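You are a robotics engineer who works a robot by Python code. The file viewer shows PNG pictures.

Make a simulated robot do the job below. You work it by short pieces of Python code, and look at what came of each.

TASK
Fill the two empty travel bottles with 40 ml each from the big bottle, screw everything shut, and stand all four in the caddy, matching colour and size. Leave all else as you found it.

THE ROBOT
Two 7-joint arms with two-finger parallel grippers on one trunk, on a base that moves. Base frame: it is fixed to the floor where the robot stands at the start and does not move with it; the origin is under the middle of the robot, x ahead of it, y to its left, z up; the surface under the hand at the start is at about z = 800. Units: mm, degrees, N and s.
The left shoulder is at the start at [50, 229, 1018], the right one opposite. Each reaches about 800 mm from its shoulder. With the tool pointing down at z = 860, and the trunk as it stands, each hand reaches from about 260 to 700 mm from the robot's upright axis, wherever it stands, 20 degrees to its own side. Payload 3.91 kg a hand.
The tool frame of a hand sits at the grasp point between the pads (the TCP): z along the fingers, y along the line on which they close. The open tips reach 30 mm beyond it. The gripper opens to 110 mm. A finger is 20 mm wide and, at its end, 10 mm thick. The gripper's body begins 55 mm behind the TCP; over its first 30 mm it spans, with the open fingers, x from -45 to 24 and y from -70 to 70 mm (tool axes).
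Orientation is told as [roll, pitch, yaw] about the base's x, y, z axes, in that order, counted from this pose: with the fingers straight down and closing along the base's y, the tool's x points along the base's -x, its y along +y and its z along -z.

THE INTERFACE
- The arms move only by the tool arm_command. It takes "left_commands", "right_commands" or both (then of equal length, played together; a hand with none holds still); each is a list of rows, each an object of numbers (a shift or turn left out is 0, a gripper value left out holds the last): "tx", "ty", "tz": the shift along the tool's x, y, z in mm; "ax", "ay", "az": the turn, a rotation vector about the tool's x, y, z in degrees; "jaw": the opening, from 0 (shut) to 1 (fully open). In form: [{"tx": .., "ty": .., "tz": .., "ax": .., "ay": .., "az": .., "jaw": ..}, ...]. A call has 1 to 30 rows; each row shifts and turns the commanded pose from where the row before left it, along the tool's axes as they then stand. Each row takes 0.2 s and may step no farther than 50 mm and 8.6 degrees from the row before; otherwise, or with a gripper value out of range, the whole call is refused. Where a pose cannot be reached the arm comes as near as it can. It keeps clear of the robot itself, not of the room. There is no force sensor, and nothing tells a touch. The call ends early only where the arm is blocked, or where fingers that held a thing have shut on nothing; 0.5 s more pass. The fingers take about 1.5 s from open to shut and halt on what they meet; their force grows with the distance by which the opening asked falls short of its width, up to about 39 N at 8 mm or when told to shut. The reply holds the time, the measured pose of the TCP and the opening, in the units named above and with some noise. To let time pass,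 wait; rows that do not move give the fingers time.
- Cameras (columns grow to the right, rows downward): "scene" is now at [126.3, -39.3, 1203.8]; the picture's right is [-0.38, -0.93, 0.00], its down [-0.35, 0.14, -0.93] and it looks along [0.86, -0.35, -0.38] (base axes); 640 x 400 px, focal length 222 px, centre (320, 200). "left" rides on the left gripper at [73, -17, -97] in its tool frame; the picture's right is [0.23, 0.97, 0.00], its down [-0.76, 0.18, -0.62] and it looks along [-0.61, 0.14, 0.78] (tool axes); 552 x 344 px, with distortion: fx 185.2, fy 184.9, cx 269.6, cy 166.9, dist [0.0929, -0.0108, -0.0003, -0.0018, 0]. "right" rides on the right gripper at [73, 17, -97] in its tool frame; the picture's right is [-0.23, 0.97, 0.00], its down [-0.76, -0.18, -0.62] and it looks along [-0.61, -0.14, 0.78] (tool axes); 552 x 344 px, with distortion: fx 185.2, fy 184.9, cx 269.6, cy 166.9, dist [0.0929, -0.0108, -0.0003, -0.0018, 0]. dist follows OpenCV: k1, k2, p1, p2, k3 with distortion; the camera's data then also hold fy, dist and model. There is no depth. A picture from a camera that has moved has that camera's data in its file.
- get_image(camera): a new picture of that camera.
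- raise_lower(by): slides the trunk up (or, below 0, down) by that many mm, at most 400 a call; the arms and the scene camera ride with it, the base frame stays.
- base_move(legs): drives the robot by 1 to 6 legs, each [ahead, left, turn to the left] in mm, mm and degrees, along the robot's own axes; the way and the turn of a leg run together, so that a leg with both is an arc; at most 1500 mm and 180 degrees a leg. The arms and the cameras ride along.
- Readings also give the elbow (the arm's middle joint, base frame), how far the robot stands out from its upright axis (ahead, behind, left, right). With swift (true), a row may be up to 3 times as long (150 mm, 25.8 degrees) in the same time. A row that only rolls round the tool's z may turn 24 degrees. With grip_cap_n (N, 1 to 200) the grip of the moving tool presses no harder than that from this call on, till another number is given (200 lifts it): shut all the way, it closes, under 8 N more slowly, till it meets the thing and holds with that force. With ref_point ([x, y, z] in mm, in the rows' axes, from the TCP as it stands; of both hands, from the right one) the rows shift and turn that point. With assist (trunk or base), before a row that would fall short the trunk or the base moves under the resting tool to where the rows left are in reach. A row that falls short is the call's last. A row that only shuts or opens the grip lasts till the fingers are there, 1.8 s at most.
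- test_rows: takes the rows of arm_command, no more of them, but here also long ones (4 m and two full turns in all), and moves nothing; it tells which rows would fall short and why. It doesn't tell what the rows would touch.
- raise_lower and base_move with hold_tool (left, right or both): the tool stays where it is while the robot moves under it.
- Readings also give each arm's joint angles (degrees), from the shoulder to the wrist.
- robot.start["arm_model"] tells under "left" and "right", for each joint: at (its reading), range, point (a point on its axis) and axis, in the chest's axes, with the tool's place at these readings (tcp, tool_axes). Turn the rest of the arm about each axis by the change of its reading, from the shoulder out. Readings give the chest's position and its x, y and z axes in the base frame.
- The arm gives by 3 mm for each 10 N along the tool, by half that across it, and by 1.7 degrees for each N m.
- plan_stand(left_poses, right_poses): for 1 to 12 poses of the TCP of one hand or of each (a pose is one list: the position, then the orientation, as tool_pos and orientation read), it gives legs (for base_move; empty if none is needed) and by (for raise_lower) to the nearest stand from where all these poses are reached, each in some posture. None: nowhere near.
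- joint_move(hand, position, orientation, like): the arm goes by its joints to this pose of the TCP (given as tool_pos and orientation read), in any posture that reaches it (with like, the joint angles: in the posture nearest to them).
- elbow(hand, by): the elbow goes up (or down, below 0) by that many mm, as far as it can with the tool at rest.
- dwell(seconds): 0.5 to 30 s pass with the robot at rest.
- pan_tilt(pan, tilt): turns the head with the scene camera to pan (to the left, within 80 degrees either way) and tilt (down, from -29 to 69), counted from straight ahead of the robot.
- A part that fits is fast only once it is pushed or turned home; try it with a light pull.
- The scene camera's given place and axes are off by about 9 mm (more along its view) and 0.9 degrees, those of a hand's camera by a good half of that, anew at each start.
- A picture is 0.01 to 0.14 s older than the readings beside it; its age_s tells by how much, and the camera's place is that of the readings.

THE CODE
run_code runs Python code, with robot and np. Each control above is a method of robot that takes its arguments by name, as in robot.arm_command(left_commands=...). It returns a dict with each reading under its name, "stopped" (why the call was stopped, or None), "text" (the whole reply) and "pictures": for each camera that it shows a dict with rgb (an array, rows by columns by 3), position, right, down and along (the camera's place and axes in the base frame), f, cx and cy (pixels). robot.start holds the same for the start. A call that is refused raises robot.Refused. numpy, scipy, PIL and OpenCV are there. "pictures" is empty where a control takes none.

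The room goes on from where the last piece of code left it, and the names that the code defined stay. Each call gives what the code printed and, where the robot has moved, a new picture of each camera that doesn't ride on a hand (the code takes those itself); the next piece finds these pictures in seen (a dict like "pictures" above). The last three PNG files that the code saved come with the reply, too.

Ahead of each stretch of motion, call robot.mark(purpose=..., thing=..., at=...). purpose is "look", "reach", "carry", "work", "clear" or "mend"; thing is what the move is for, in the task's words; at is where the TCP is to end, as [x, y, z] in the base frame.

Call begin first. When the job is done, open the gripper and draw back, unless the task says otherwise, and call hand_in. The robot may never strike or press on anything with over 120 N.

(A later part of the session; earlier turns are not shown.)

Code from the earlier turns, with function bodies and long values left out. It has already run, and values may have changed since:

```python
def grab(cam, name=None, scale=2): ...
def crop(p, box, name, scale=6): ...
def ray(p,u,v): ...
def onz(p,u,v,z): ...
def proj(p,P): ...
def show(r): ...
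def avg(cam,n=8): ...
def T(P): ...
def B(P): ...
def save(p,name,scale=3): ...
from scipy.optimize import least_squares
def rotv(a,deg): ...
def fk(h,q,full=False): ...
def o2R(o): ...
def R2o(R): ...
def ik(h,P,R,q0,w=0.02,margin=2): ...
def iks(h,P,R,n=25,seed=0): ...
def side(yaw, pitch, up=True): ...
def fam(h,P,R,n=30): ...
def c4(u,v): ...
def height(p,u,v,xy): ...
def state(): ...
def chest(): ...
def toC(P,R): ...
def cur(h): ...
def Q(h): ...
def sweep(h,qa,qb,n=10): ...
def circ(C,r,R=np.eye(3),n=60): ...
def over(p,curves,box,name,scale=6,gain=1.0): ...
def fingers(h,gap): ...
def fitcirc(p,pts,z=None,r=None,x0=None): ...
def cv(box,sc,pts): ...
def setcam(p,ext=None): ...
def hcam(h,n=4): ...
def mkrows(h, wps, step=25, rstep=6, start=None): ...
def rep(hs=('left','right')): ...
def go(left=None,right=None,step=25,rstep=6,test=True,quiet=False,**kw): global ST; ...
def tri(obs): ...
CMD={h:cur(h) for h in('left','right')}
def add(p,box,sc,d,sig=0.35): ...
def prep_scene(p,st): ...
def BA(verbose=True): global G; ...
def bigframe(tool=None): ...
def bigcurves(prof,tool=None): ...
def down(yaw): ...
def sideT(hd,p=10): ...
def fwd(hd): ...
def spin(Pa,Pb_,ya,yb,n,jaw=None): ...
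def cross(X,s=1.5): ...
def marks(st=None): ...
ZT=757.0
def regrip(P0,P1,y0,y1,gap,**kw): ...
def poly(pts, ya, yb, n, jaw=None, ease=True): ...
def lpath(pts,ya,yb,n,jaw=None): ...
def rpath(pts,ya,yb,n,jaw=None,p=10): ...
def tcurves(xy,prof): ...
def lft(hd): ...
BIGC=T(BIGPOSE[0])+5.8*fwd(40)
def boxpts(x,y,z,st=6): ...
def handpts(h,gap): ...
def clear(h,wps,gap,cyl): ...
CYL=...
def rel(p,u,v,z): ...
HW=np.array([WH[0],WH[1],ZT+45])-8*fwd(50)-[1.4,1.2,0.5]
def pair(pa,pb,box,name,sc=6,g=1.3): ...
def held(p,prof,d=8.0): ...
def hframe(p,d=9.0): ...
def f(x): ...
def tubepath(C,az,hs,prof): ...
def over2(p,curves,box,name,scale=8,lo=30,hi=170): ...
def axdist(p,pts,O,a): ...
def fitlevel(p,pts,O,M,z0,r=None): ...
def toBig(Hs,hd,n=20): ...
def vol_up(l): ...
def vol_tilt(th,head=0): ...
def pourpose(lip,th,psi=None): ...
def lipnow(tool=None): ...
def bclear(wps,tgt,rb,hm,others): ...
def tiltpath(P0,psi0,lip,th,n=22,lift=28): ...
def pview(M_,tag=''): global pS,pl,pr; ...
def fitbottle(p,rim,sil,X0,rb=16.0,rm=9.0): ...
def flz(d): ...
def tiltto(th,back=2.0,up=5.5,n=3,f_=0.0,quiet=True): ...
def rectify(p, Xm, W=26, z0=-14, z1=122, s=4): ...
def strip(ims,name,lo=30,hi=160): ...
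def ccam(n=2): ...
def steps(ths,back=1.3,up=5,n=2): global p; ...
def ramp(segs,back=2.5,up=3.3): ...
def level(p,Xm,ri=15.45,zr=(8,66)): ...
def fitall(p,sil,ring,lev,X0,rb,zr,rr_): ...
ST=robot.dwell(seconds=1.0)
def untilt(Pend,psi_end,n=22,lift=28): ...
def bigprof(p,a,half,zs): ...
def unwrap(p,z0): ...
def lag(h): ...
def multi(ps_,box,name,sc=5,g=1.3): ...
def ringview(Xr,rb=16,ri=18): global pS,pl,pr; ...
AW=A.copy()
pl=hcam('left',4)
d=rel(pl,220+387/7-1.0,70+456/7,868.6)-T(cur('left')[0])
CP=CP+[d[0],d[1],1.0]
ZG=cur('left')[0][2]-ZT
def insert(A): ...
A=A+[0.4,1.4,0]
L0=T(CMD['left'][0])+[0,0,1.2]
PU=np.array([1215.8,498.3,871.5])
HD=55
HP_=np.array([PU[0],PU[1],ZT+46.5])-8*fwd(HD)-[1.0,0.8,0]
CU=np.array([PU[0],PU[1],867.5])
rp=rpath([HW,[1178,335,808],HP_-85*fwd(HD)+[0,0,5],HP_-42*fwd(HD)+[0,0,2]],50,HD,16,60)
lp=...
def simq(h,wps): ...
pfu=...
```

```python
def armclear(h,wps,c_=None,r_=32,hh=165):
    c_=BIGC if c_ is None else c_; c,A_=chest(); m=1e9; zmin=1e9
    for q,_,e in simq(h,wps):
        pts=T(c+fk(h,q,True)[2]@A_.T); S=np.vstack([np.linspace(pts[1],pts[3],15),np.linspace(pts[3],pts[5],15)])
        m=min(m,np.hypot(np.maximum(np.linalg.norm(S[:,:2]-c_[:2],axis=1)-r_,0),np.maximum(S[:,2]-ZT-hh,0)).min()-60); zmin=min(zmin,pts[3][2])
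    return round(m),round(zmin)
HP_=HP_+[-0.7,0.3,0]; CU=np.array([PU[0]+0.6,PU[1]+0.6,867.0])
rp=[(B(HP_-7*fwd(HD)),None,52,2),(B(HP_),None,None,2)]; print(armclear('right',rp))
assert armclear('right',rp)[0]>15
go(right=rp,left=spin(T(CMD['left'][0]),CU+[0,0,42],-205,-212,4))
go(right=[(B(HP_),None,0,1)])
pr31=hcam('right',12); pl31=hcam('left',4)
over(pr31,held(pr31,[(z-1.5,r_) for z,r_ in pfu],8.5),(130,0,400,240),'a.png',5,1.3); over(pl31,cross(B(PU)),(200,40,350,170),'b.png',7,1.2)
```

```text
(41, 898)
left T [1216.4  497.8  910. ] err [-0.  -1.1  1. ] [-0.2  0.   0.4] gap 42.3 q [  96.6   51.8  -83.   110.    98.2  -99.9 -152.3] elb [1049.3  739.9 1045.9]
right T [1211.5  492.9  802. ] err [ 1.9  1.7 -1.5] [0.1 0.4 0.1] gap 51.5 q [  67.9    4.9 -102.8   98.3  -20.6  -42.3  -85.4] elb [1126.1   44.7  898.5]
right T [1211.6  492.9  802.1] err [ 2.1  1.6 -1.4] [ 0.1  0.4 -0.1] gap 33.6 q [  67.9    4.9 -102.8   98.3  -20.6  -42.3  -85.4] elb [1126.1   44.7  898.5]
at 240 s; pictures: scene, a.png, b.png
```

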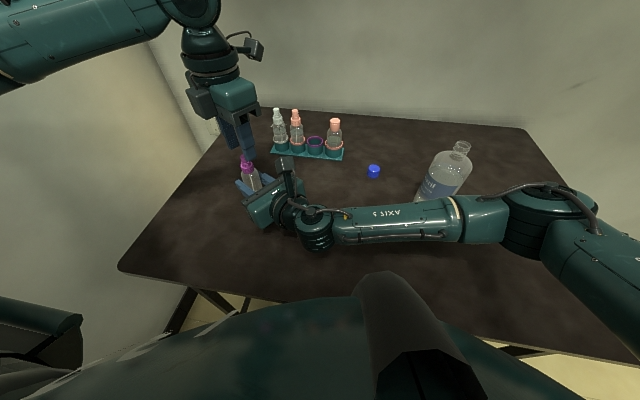

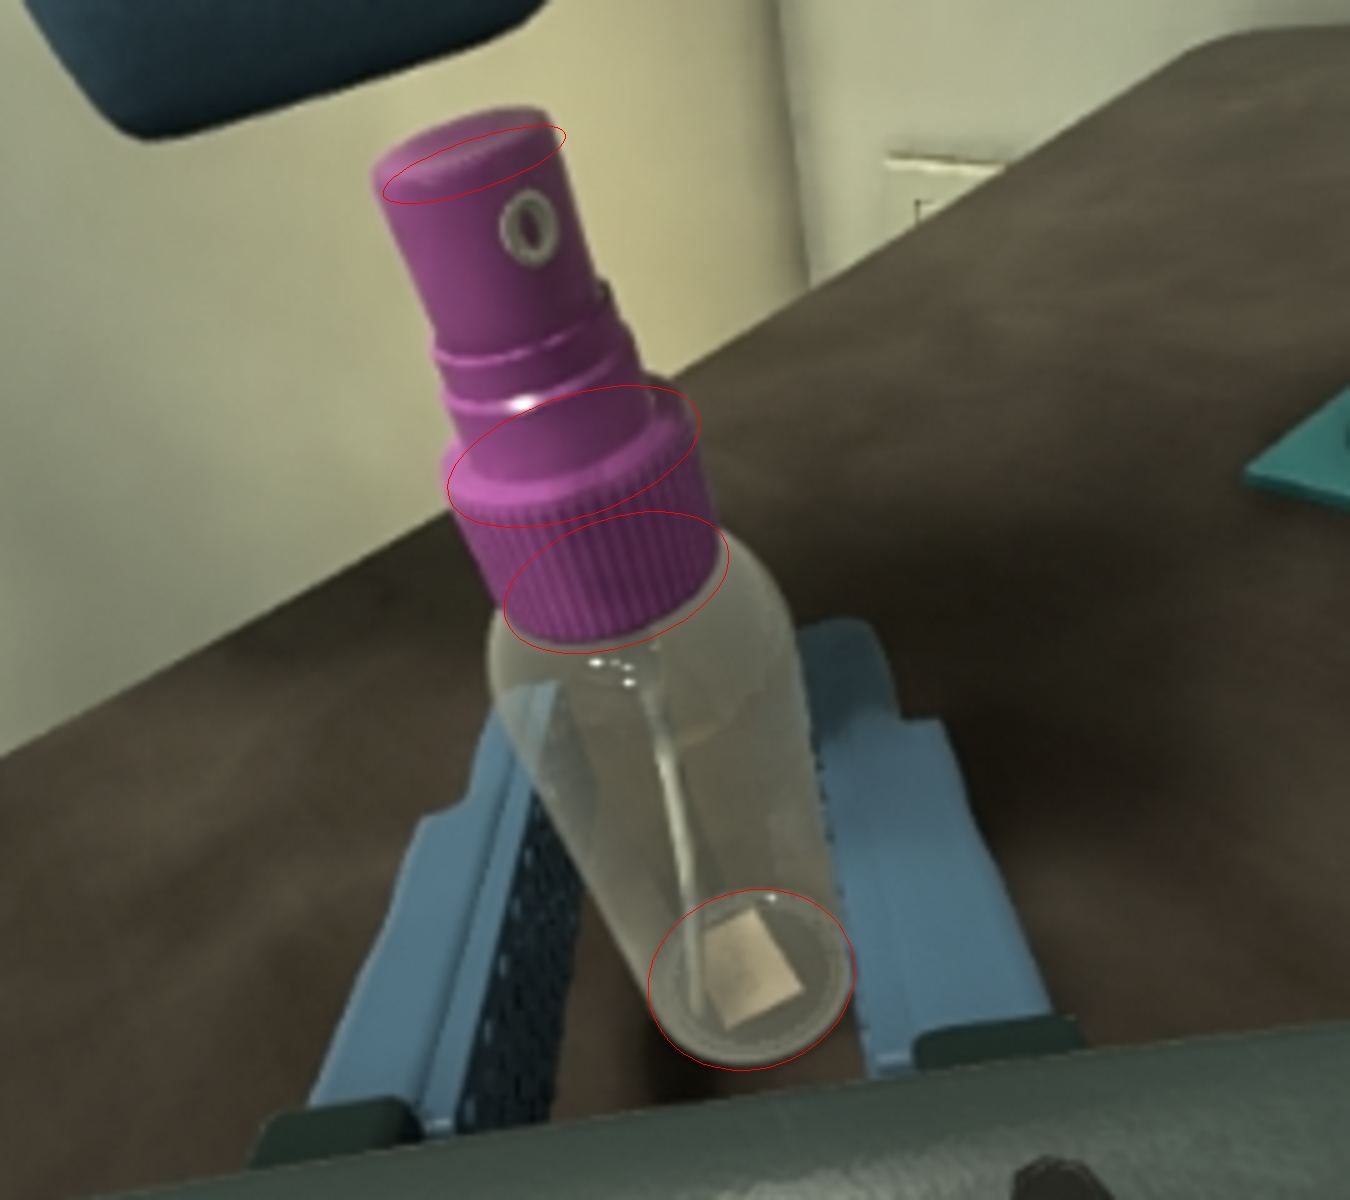

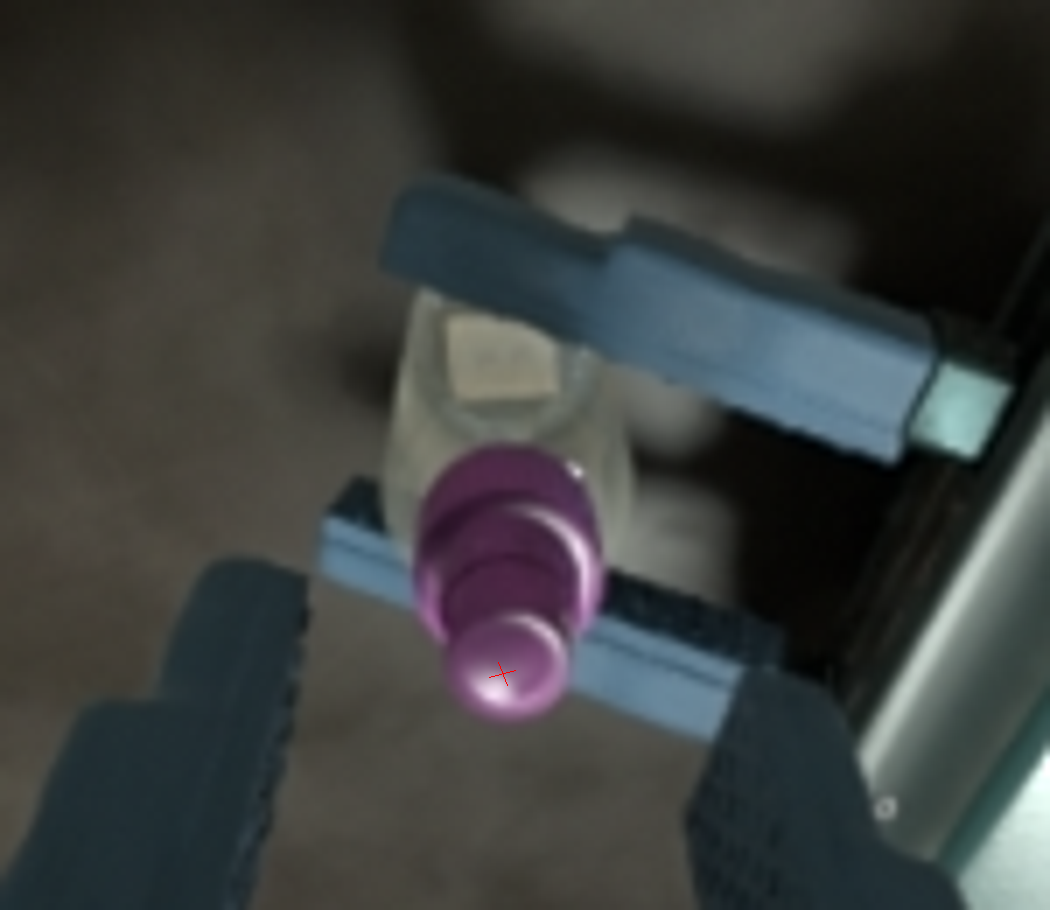

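```python
for n in 'NECK PSI MC HP_ HD PG PU CU CG CAP ZG BIGC AW AP Rtb'.split():
    print(n, globals().get(n))
rep()
```

```text
NECK (75, 88)
PSI 42
MC [1216.5  276.7  845.4]
HP_ [1209.5  491.2  803.5]
HD 55
PG [1247.9  114.6  855. ]
PU [1215.8  498.3  871.5]
CU [1216.4  498.9  867. ]
CG [1252.5  118.4  933. ]
CAP [1335.  240.  757.]
ZG 109.5
BIGC [1253.6  119.   757. ]
AW [1396.4  489.9  911.2]
AP [1397.   445.4  912.5]
Rtb [[ 0.2  0.   1. ]
 [ 0.  -1.   0. ]
 [ 1.   0.  -0.2]]
left T [1216.5  498.   910. ] err [ 0.1 -0.9  1. ] [-0.2  0.   0.5] gap 42.3 q [  96.6   51.8  -83.   110.    98.2  -99.9 -152.2] elb [1049.3  739.9 1045.9]
right T [1211.6  492.9  802.1] err [ 2.1  1.6 -1.4] [ 0.1  0.4 -0.1] gap 33.6 q [  67.9    4.9 -102.8   98.3  -20.6  -42.3  -85.4] elb [1126.1   44.7  898.5]
at 240 s; pictures: none, as the robot has not moved
```

```python
pl=hcam('left',6); pr=hcam('right',6); pS=setcam(prep_scene(avg('scene',4),ST))
cu=tcurves(PU,[(0,17.2),(79.5,11),(93,11),(114.5,6)])
over(pl,cu,(150,40,420,300),'a.png',4,1.3); over(pr,cu,(130,0,430,260),'b.png',4,1.3); save(pS,'c.png',2)
print(ST['text'])
```

```text
t: 240.4
left_tool_pos: [-1017.7, -831.9, 910.0]
left_orientation: [0.2, 0.1, -14.5]
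left_finger_gap: 42.3
left_joint angles: [96.6, 51.8, -83.0, 110.0, 98.2, -99.9, -152.2]
left_elbow: [-787.1, -1014.3, 1045.9]
right_tool_pos: [-1014.6, -825.6, 802.1]
right_orientation: [-2.1, 79.8, 69.8]
right_finger_gap: 33.6
right_joint angles: [67.9, 4.9, -102.8, 98.3, -20.6, -42.3, -85.4]
right_elbow: [-1063.8, -372.0, 898.5]
right joints allow a turn about the tool's z of: [150.0, -150.0]
trunk travel left (down, up): [-239.0, 264.0]
robot x, y, heading: [-673.5, -503.8, -163.3]
stands out: [521.0, 295.0, 524.0, 295.0]
chest position: [-673.9, -502.2, 1019.2]
chest axes: [[-0.9574, -0.2887, 0.0], [0.2887, -0.9574, 0.0], [0.0, 0.0, 1.0]]
head pan, tilt: [9.9, 50.0]
at 240 s; pictures: a.png, b.png, c.png
```

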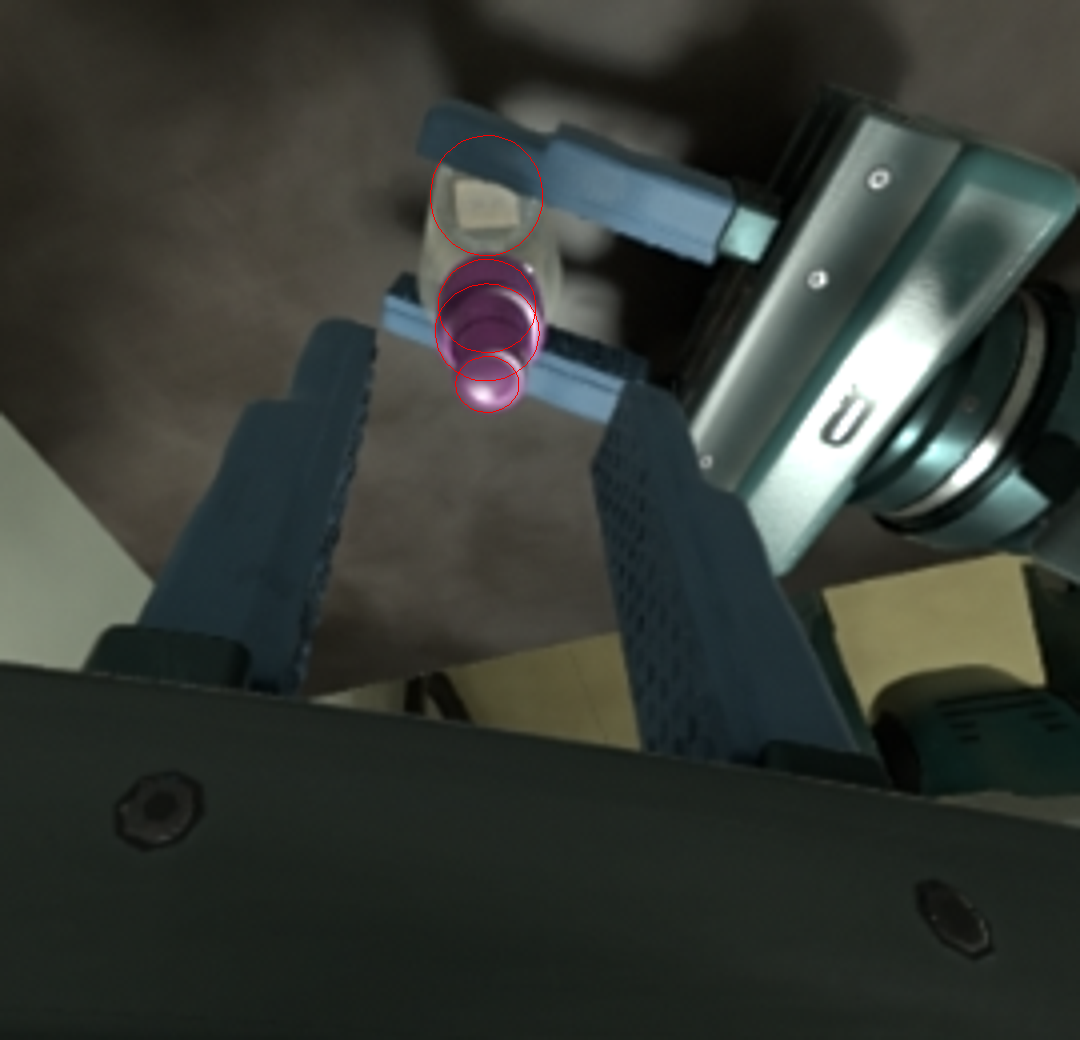

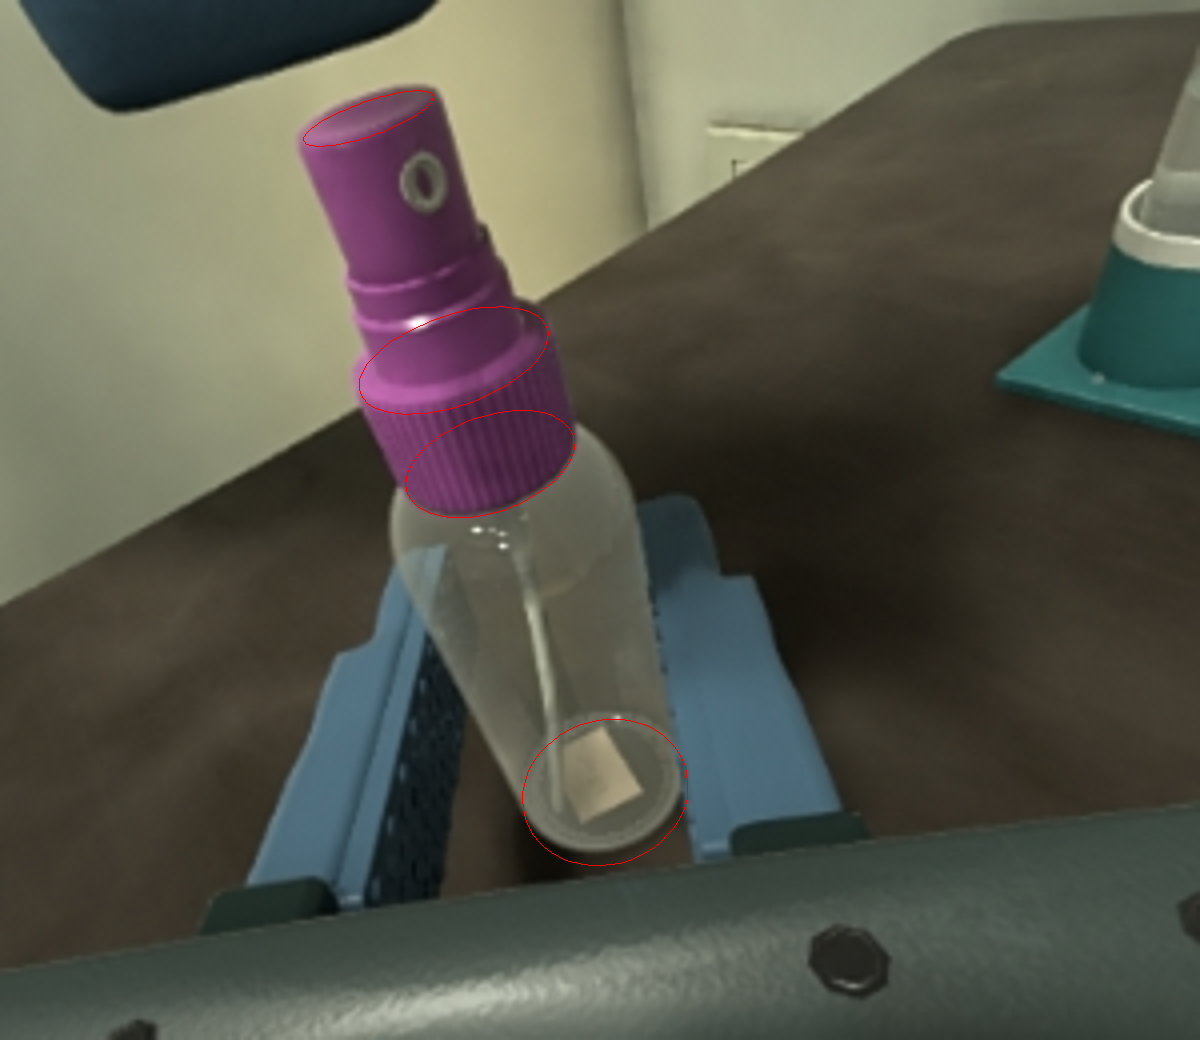

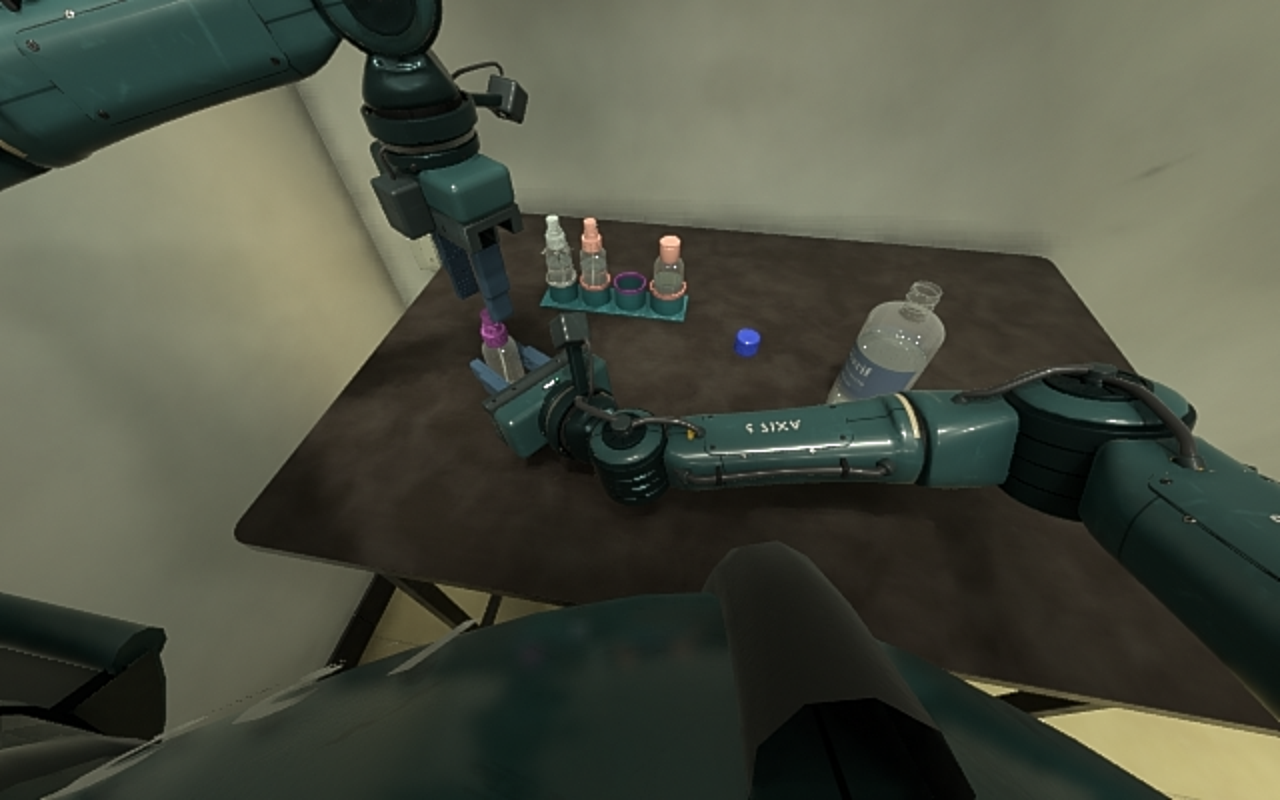

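```python
robot.mark(purpose='reach',thing='spray cap of the purple travel bottle',at=B(CU).tolist())
ok=go(left=[(B(CU+[0,0,20]),down(-217),None,1),(B(CU+[0,0,5]),down(-220),None,1),(B(CU),down(-220),None,1),(B(CU),None,0,1)])
rep(['right'])
pl=hcam('left',6); pr=hcam('right',6); pr32=pr
over(pl,[],(150,40,420,300),'a.png',4,1.3); over(pr,[],(130,0,430,260),'b.png',4,1.3)
```

```text
left T [1215.6  498.5  868.9] err [-0.8 -0.4  1.9] [-0.   0.1  0.2] gap 22.1 q [  91.6   52.5  -84.7  111.5   93.5  -95.9 -160.4] elb [1045.9  743.8 1025. ]
right T [1211.8  493.   802.1] err [ 2.3  1.8 -1.4] [ 0.1  0.4 -0.1] gap 33.4 q [  67.9    4.8 -102.8   98.2  -20.5  -42.2  -85.4] elb [1126.1   44.7  898.5]
at 242 s; pictures: scene, a.png, b.png
```

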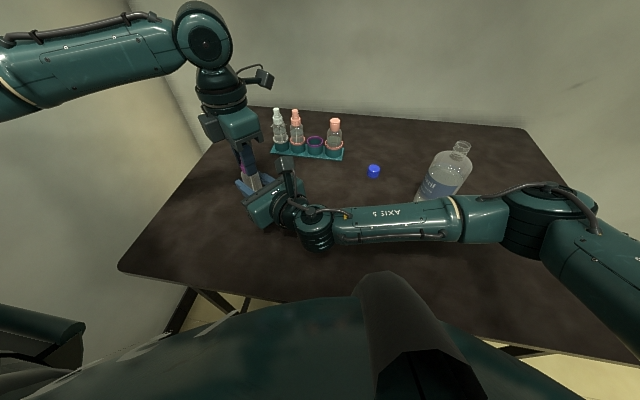

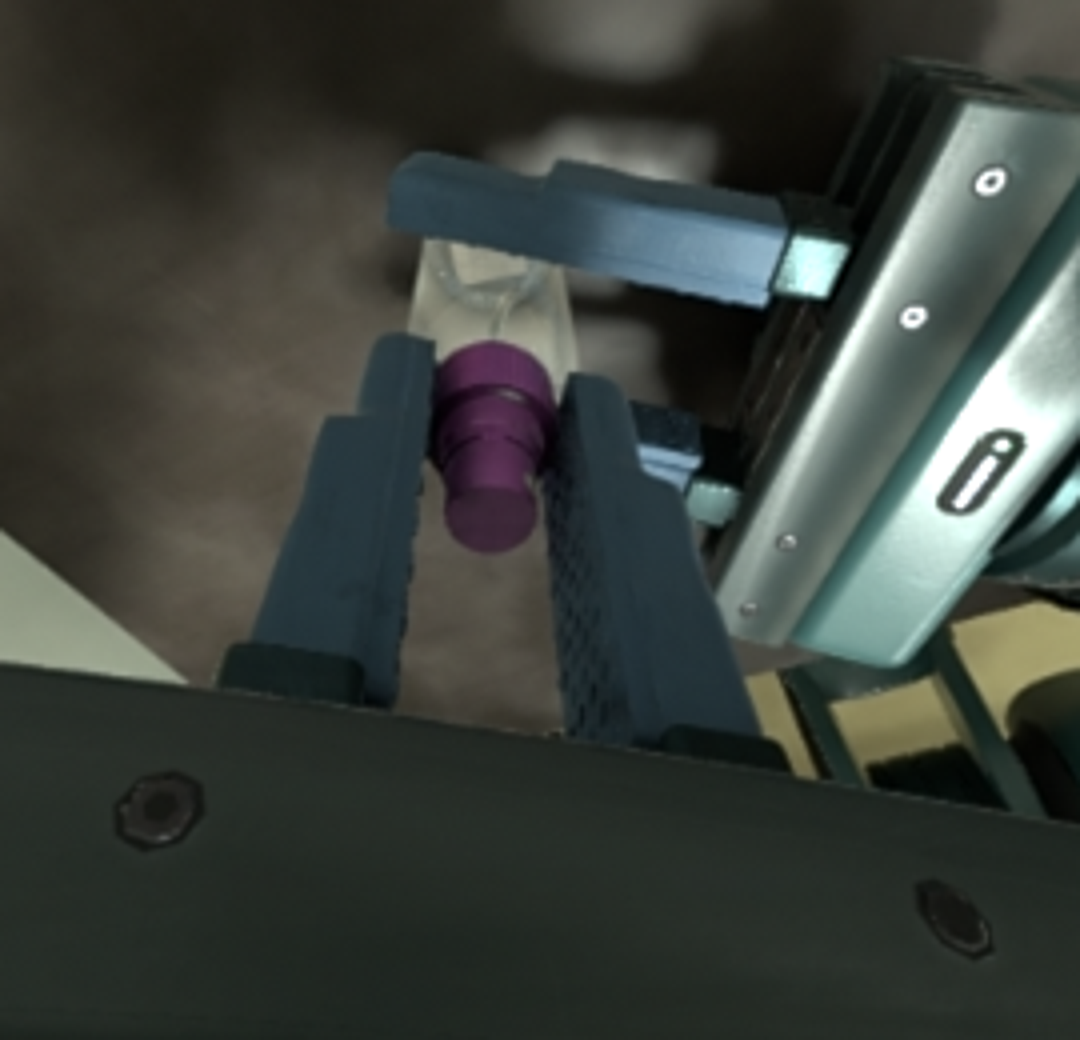

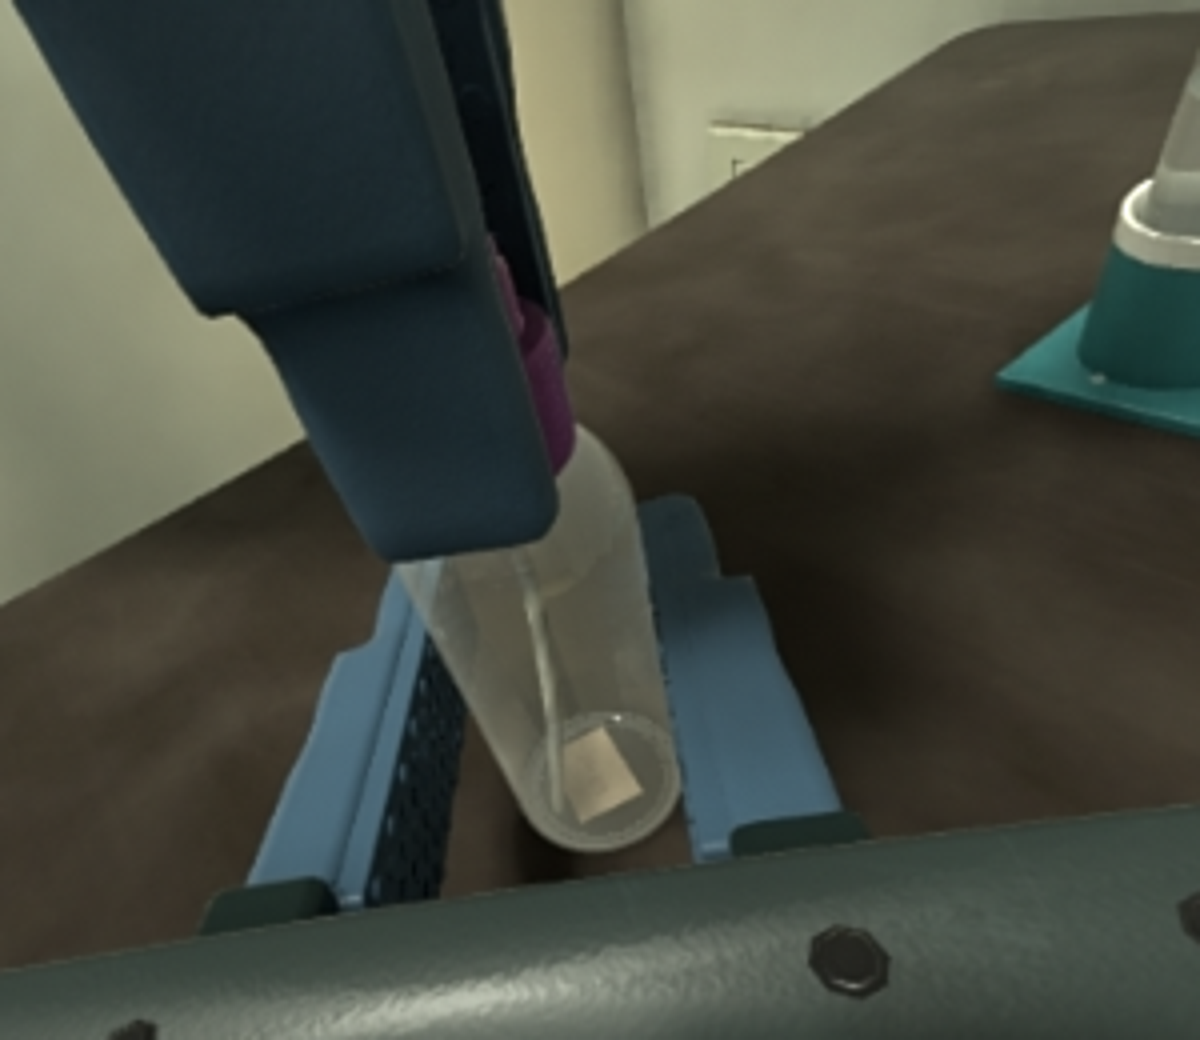

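```python
robot.mark(purpose='work',thing='spray cap of the purple travel bottle',at=B(CU+[0,0,2.4]).tolist())
z=lambda d:CU+[0,0,d]
ok=go(left=spin(z(0),z(.2),-220,-190,4)+spin(z(.2),z(2.4),-190,100,13)); print(ok); rep(['right'])
pl=hcam('left',6); pr=hcam('right',6); pr33=pr
over(pl,[],(150,40,420,300),'a.png',4,1.3); over(pr,[],(130,0,430,260),'b.png',4,1.3)
```

```text
left T [1216.8  499.8  870.3] err [0.4 0.9 0.9] [-0.   0.2  0.2] gap 22.1 q [ 98.7  52.6 -92.9 111.5  96.6 -91.9 159.4] elb [1045.1  743.2 1047.5]
True
right T [1211.4  493.   802.1] err [ 1.9  1.7 -1.4] [0.  0.4 0.1] gap 33.4 q [  67.9    4.9 -102.8   98.3  -20.5  -42.2  -85.4] elb [1126.1   44.7  898.5]
at 246 s; pictures: scene, a.png, b.png
```

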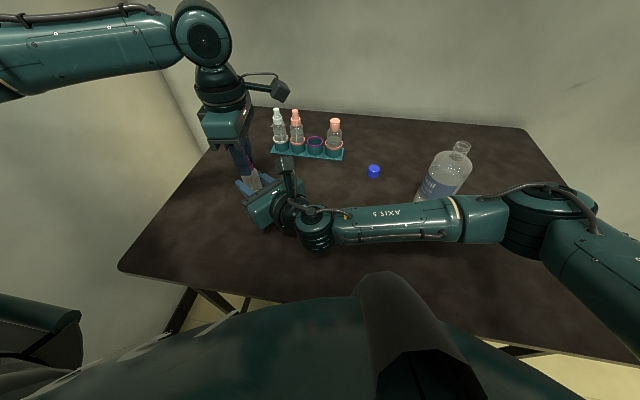

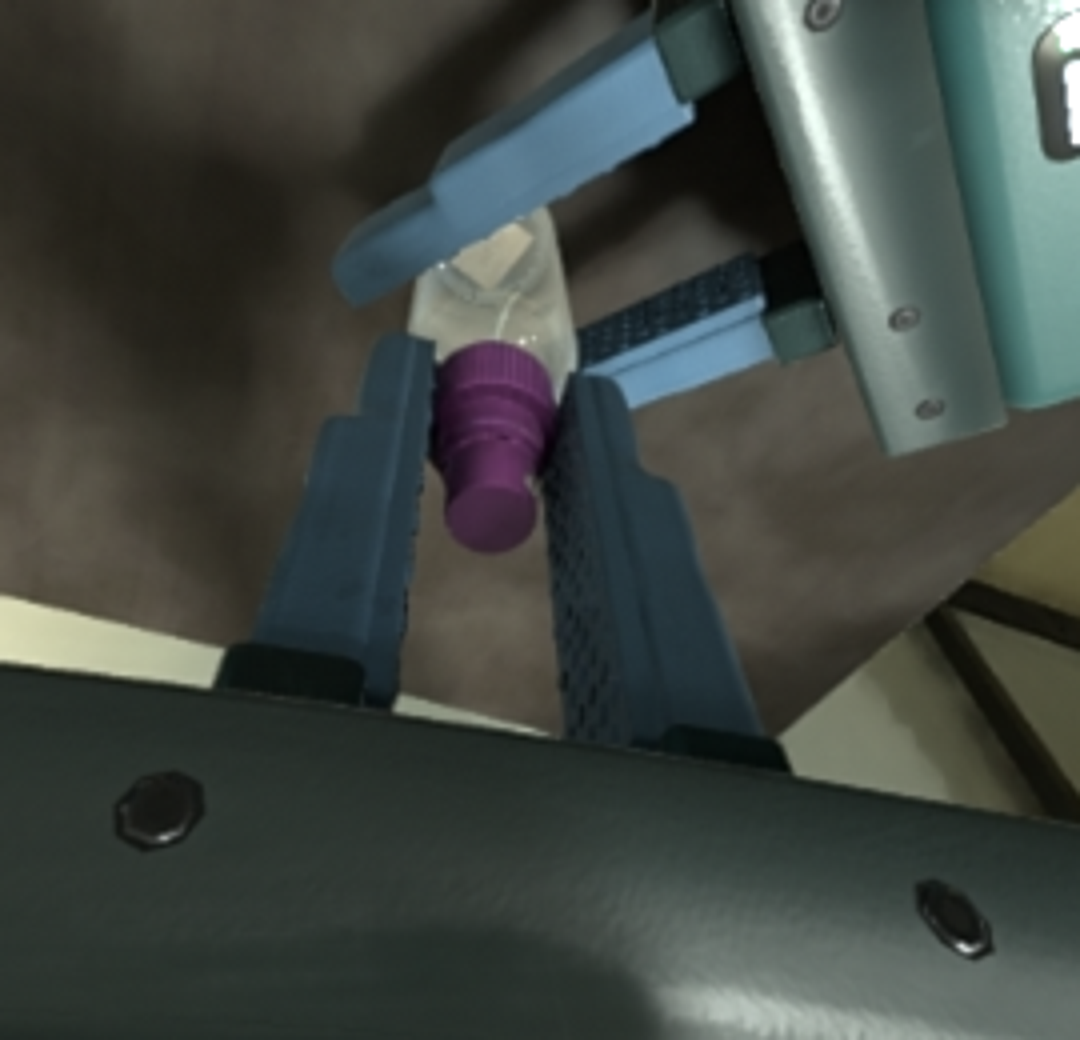

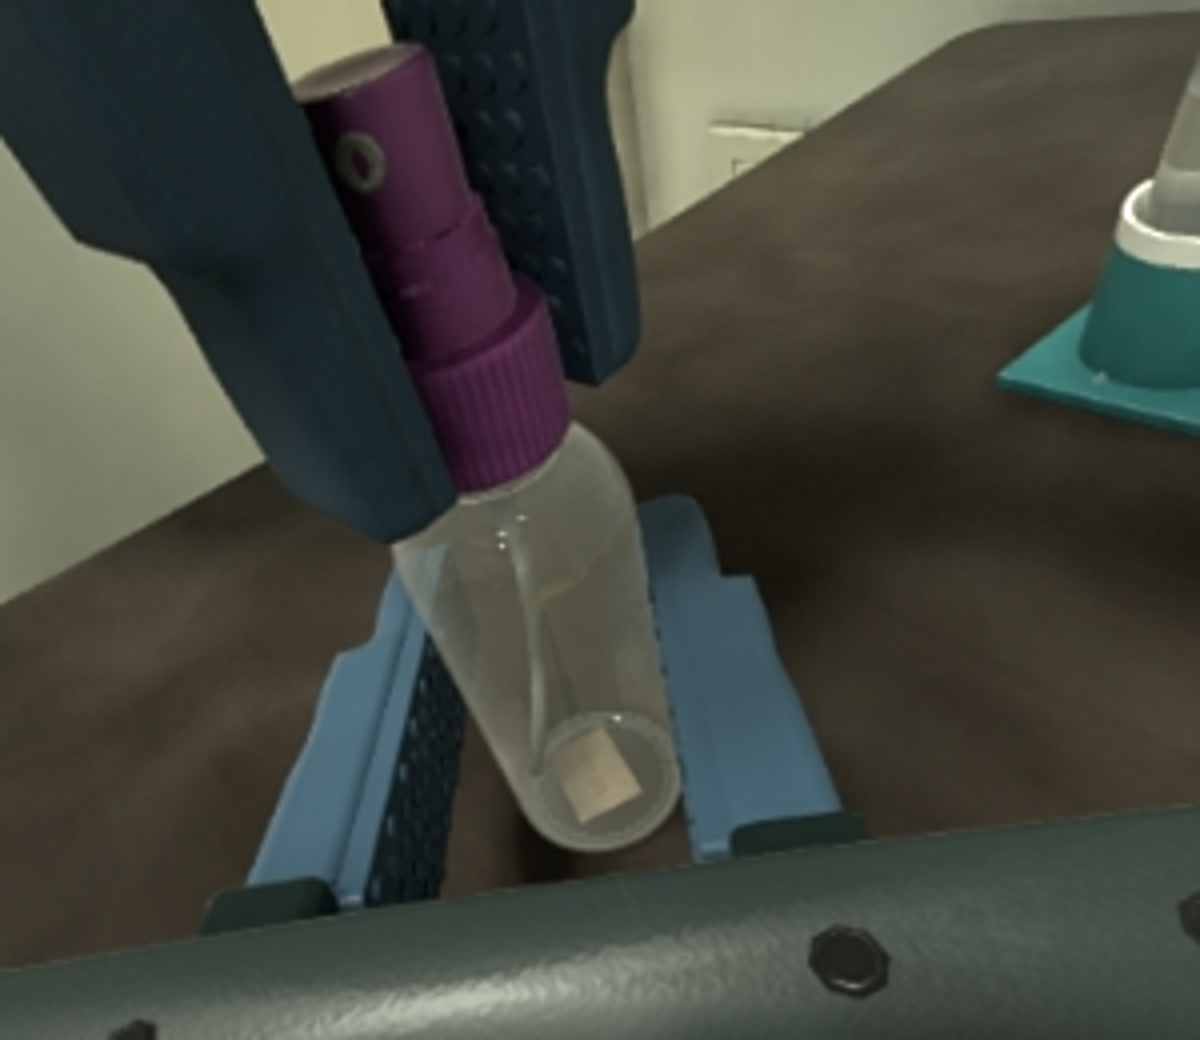

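```python
robot.mark(purpose='work',thing='spray cap of the purple travel bottle',at=B(CU+[0,0,8]).tolist())
ok=regrip(z(2.4),z(1.9),100,-220,32); print(ok)
pr34=hcam('right',4)
if ok and 20<ST['left_finger_gap']<24:
    ok=go(left=spin(z(1.9),z(4.2),-220,-10,9)+spin(z(4.2),z(5.5),-10,75,4)+[(B(z(8.5)),None,None,2)]); print(ok); rep(['right'])
pl=hcam('left',6); pr=hcam('right',8); pr35=pr; pl35=pl
over(pl,[],(150,40,420,300),'a.png',4,1.3); over(pr,[],(130,0,430,260),'b.png',4,1.3)
multi([pr32,pr33,pr35],(230,105,310,225),'c.png',7,1.6)
```

```text
left T [1216.5  500.   870.3] err [0.1 1.1 1.4] [0.1 0.2 0.2] gap 22.4 q [  93.    52.5  -85.5  111.4   94.4  -95.9 -160.4] elb [1047.4  745.4 1029.3]
True
left T [1215.9  497.2  878.1] err [-0.5 -1.7  2.6] [0.1 0.2 0.2] gap 22.4 q [ 98.8  52.5 -91.8 111.3  97.  -93.1 134.3] elb [1044.5  743.  1045.4]
True
right T [1211.6  492.8  802.1] err [ 2.1  1.5 -1.4] [ 0.   0.4 -0.2] gap 33.4 q [  67.8    4.9 -102.8   98.3  -20.6  -42.3  -85.4] elb [1127.    46.2  900.2]
at 254 s; pictures: scene, a.png, b.png, c.png
```

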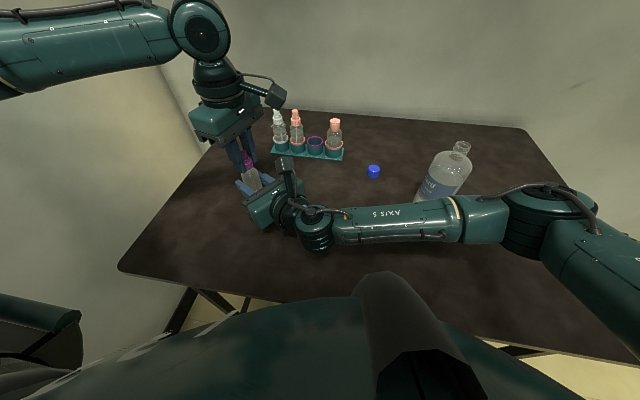

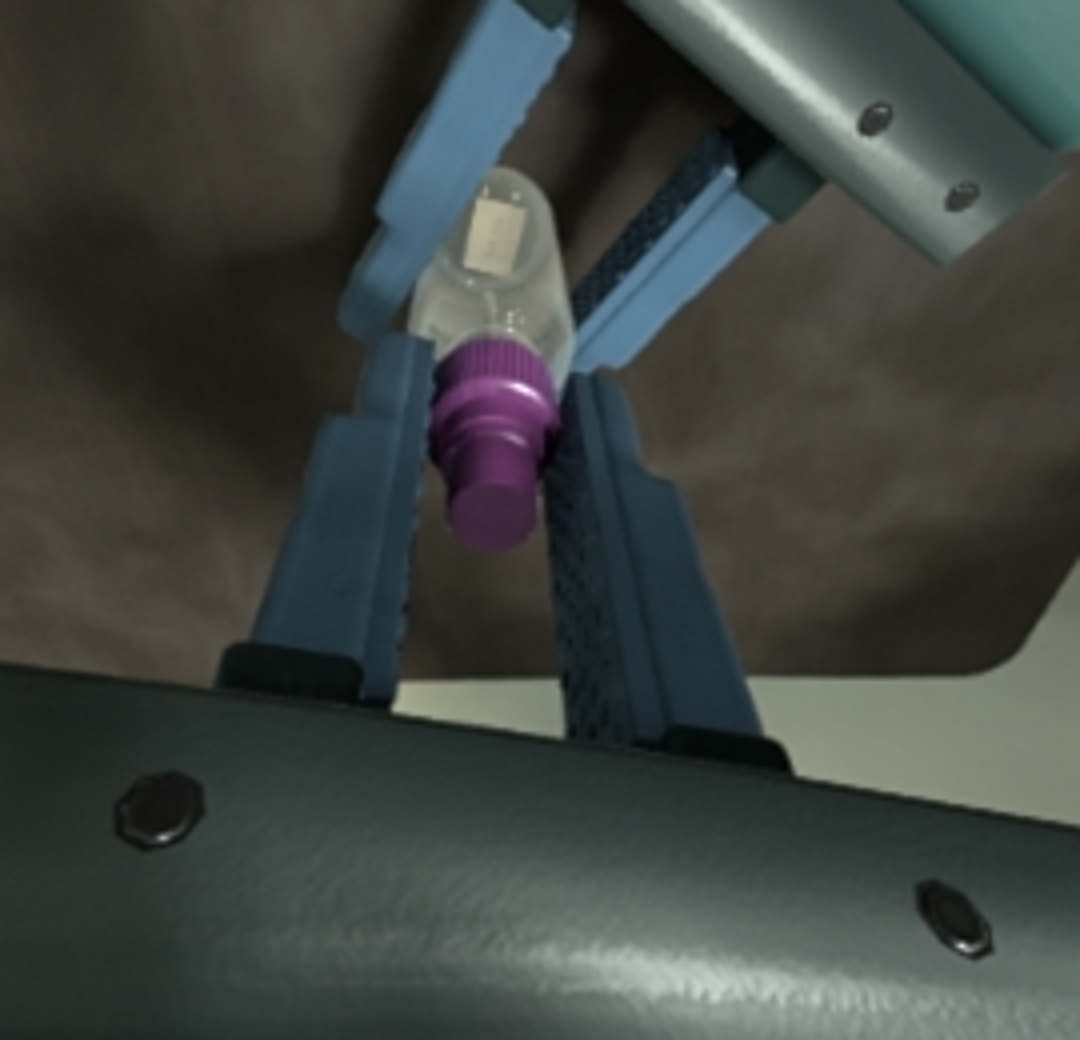

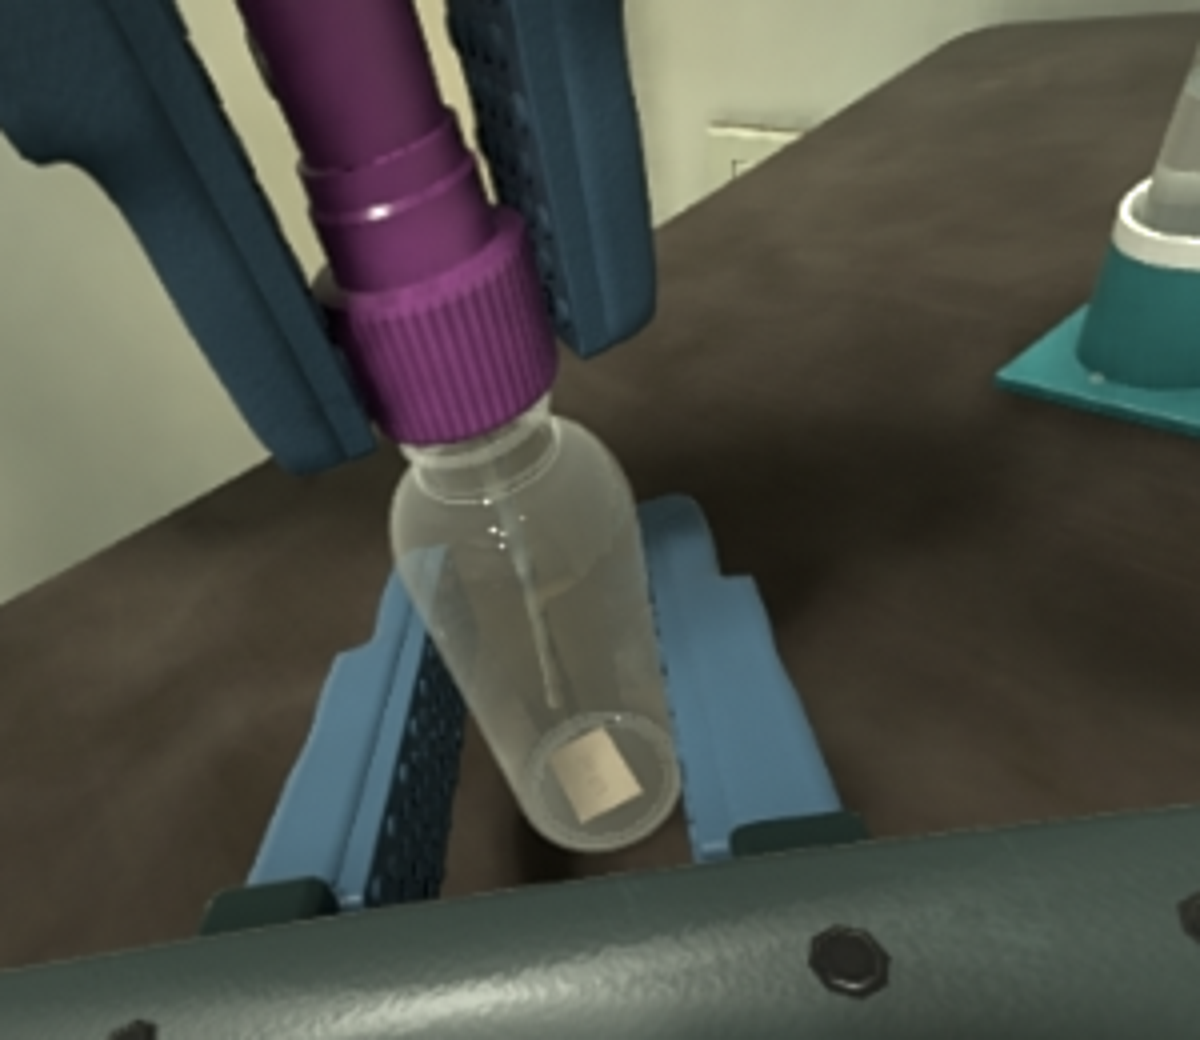

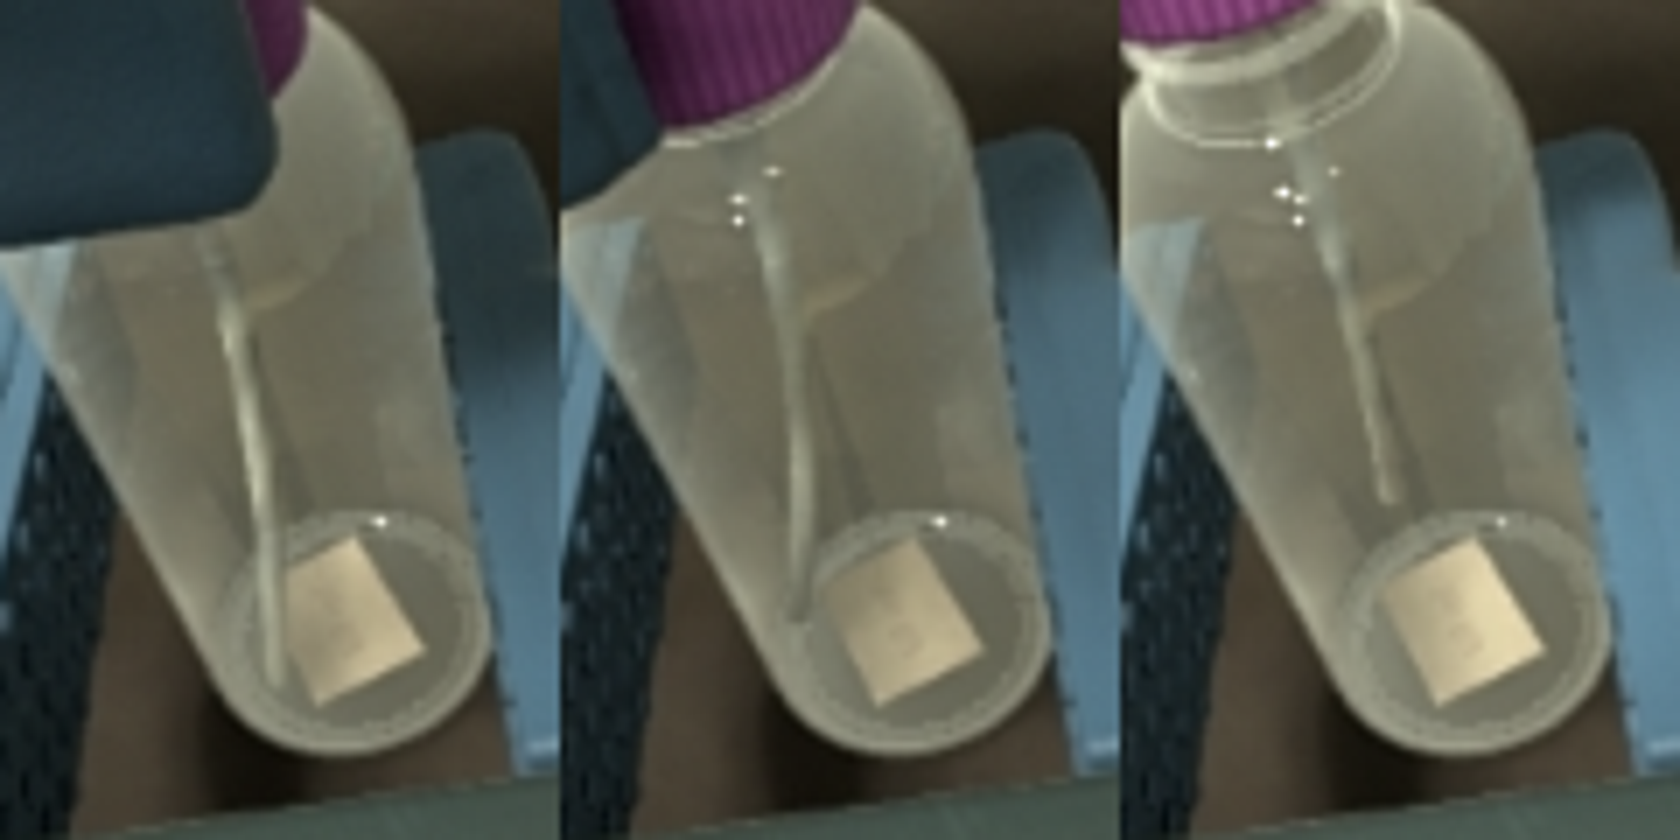

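```python
from scipy.interpolate import PchipInterpolator
cv=lambda L,k:np.array([((x-560*k)/7+230,y/7+105) for x,y in L])
obs=[(pr32,0,0,cv([(216,260),(232,320),(245,400),(260,480),(268,570),(272,640),(274,683)],0)),
(pr33,-40,2.4,cv([(765,225),(788,310),(798,380),(803,450),(801,540),(797,618)],1)),
(pr35,-105,8.5,cv([(1315,200),(1337,270),(1353,340),(1368,410),(1385,497)],2))]
sil=cv([(1122,292),(1200,440),(1300,635),(1330,690),(1536,165),(1560,320),(1590,510),(1608,615)],2)
base_=cv([(1360,725),(1410,750),(1470,757),(1540,738),(1590,690)],2)
O0,M0=hframe(pr35,8.5)
def fb(x):
    O=O0+M0@np.array([x[0],x[1],0]); r_=list(np.abs(axdist(pr35,sil,O,M0[:,2]))-x[2]); return r_+[(x[2]-17.2)*3]
s=least_squares(fb,[0,0,17.2]); print(s.x,s.fun); dx=s.x[:2]
print('bottle axis',T(O0+M0@np.r_[dx,0]),T(M0[:,2])*100)
def curve(x,ang,dz,p):
    az,zt=x[0],x[1]; zz=np.array([zt,18,32,46,60,80]); ss=np.r_[x[2:7],0]; zf=np.linspace(zt,80,400); sf=PchipInterpolator(zz,ss)(zf)
    O,M=hframe(p,8.5); a=np.radians(az+ang-HD)
    return O+np.c_[dx[0]+sf*np.cos(a),dx[1]+sf*np.sin(a),zf+dz]@M.T
def ft(x):
    r_=[]
    for p,ang,dz,pts in obs:
        c_=proj(p,curve(x,ang,dz,p)); r_+=[np.linalg.norm(c_-uv,axis=1).min() for uv in pts[:-1]]+list(2*(c_[0]-pts[-1]))
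    return r_
s=least_squares(ft,[185,5,13,8,4,1.5,0.3],diff_step=1e-3); print(np.round(s.x,1),np.round(s.fun,1)); xt=s.x
over(pr35,[curve(xt,-105,8.5,pr35)]+[circ(O0+M0@np.r_[dx,zz],r_,M0) for zz,r_ in((2,17.2),(77.5,9))],(200,60,330,230),'a.png',7,1.4)
over(pl35,[curve(xt,-105,8.5,pr35)],(240,70,310,190),'b.png',9,1.4)
```

```text
[-0.3  0.5 17.2] [-0.  -0.   0.1 -0.1  0.5  0.2 -0.3 -0.5 -0. ]
bottle axis [1215.7  499.8  757.1] [  0.7  -0.1 100. ]
[192.3   6.5  11.6   7.9   4.2   1.6   0.1] [ 0.2  0.1  0.5  0.1  0.   0.1 -0.6 -1.   0.   0.3  0.2  0.2  0.  -0.9
  0.4  0.2  0.1  0.3  0.3 -0.3  1.4]
at 254 s; pictures: a.png, b.png
```

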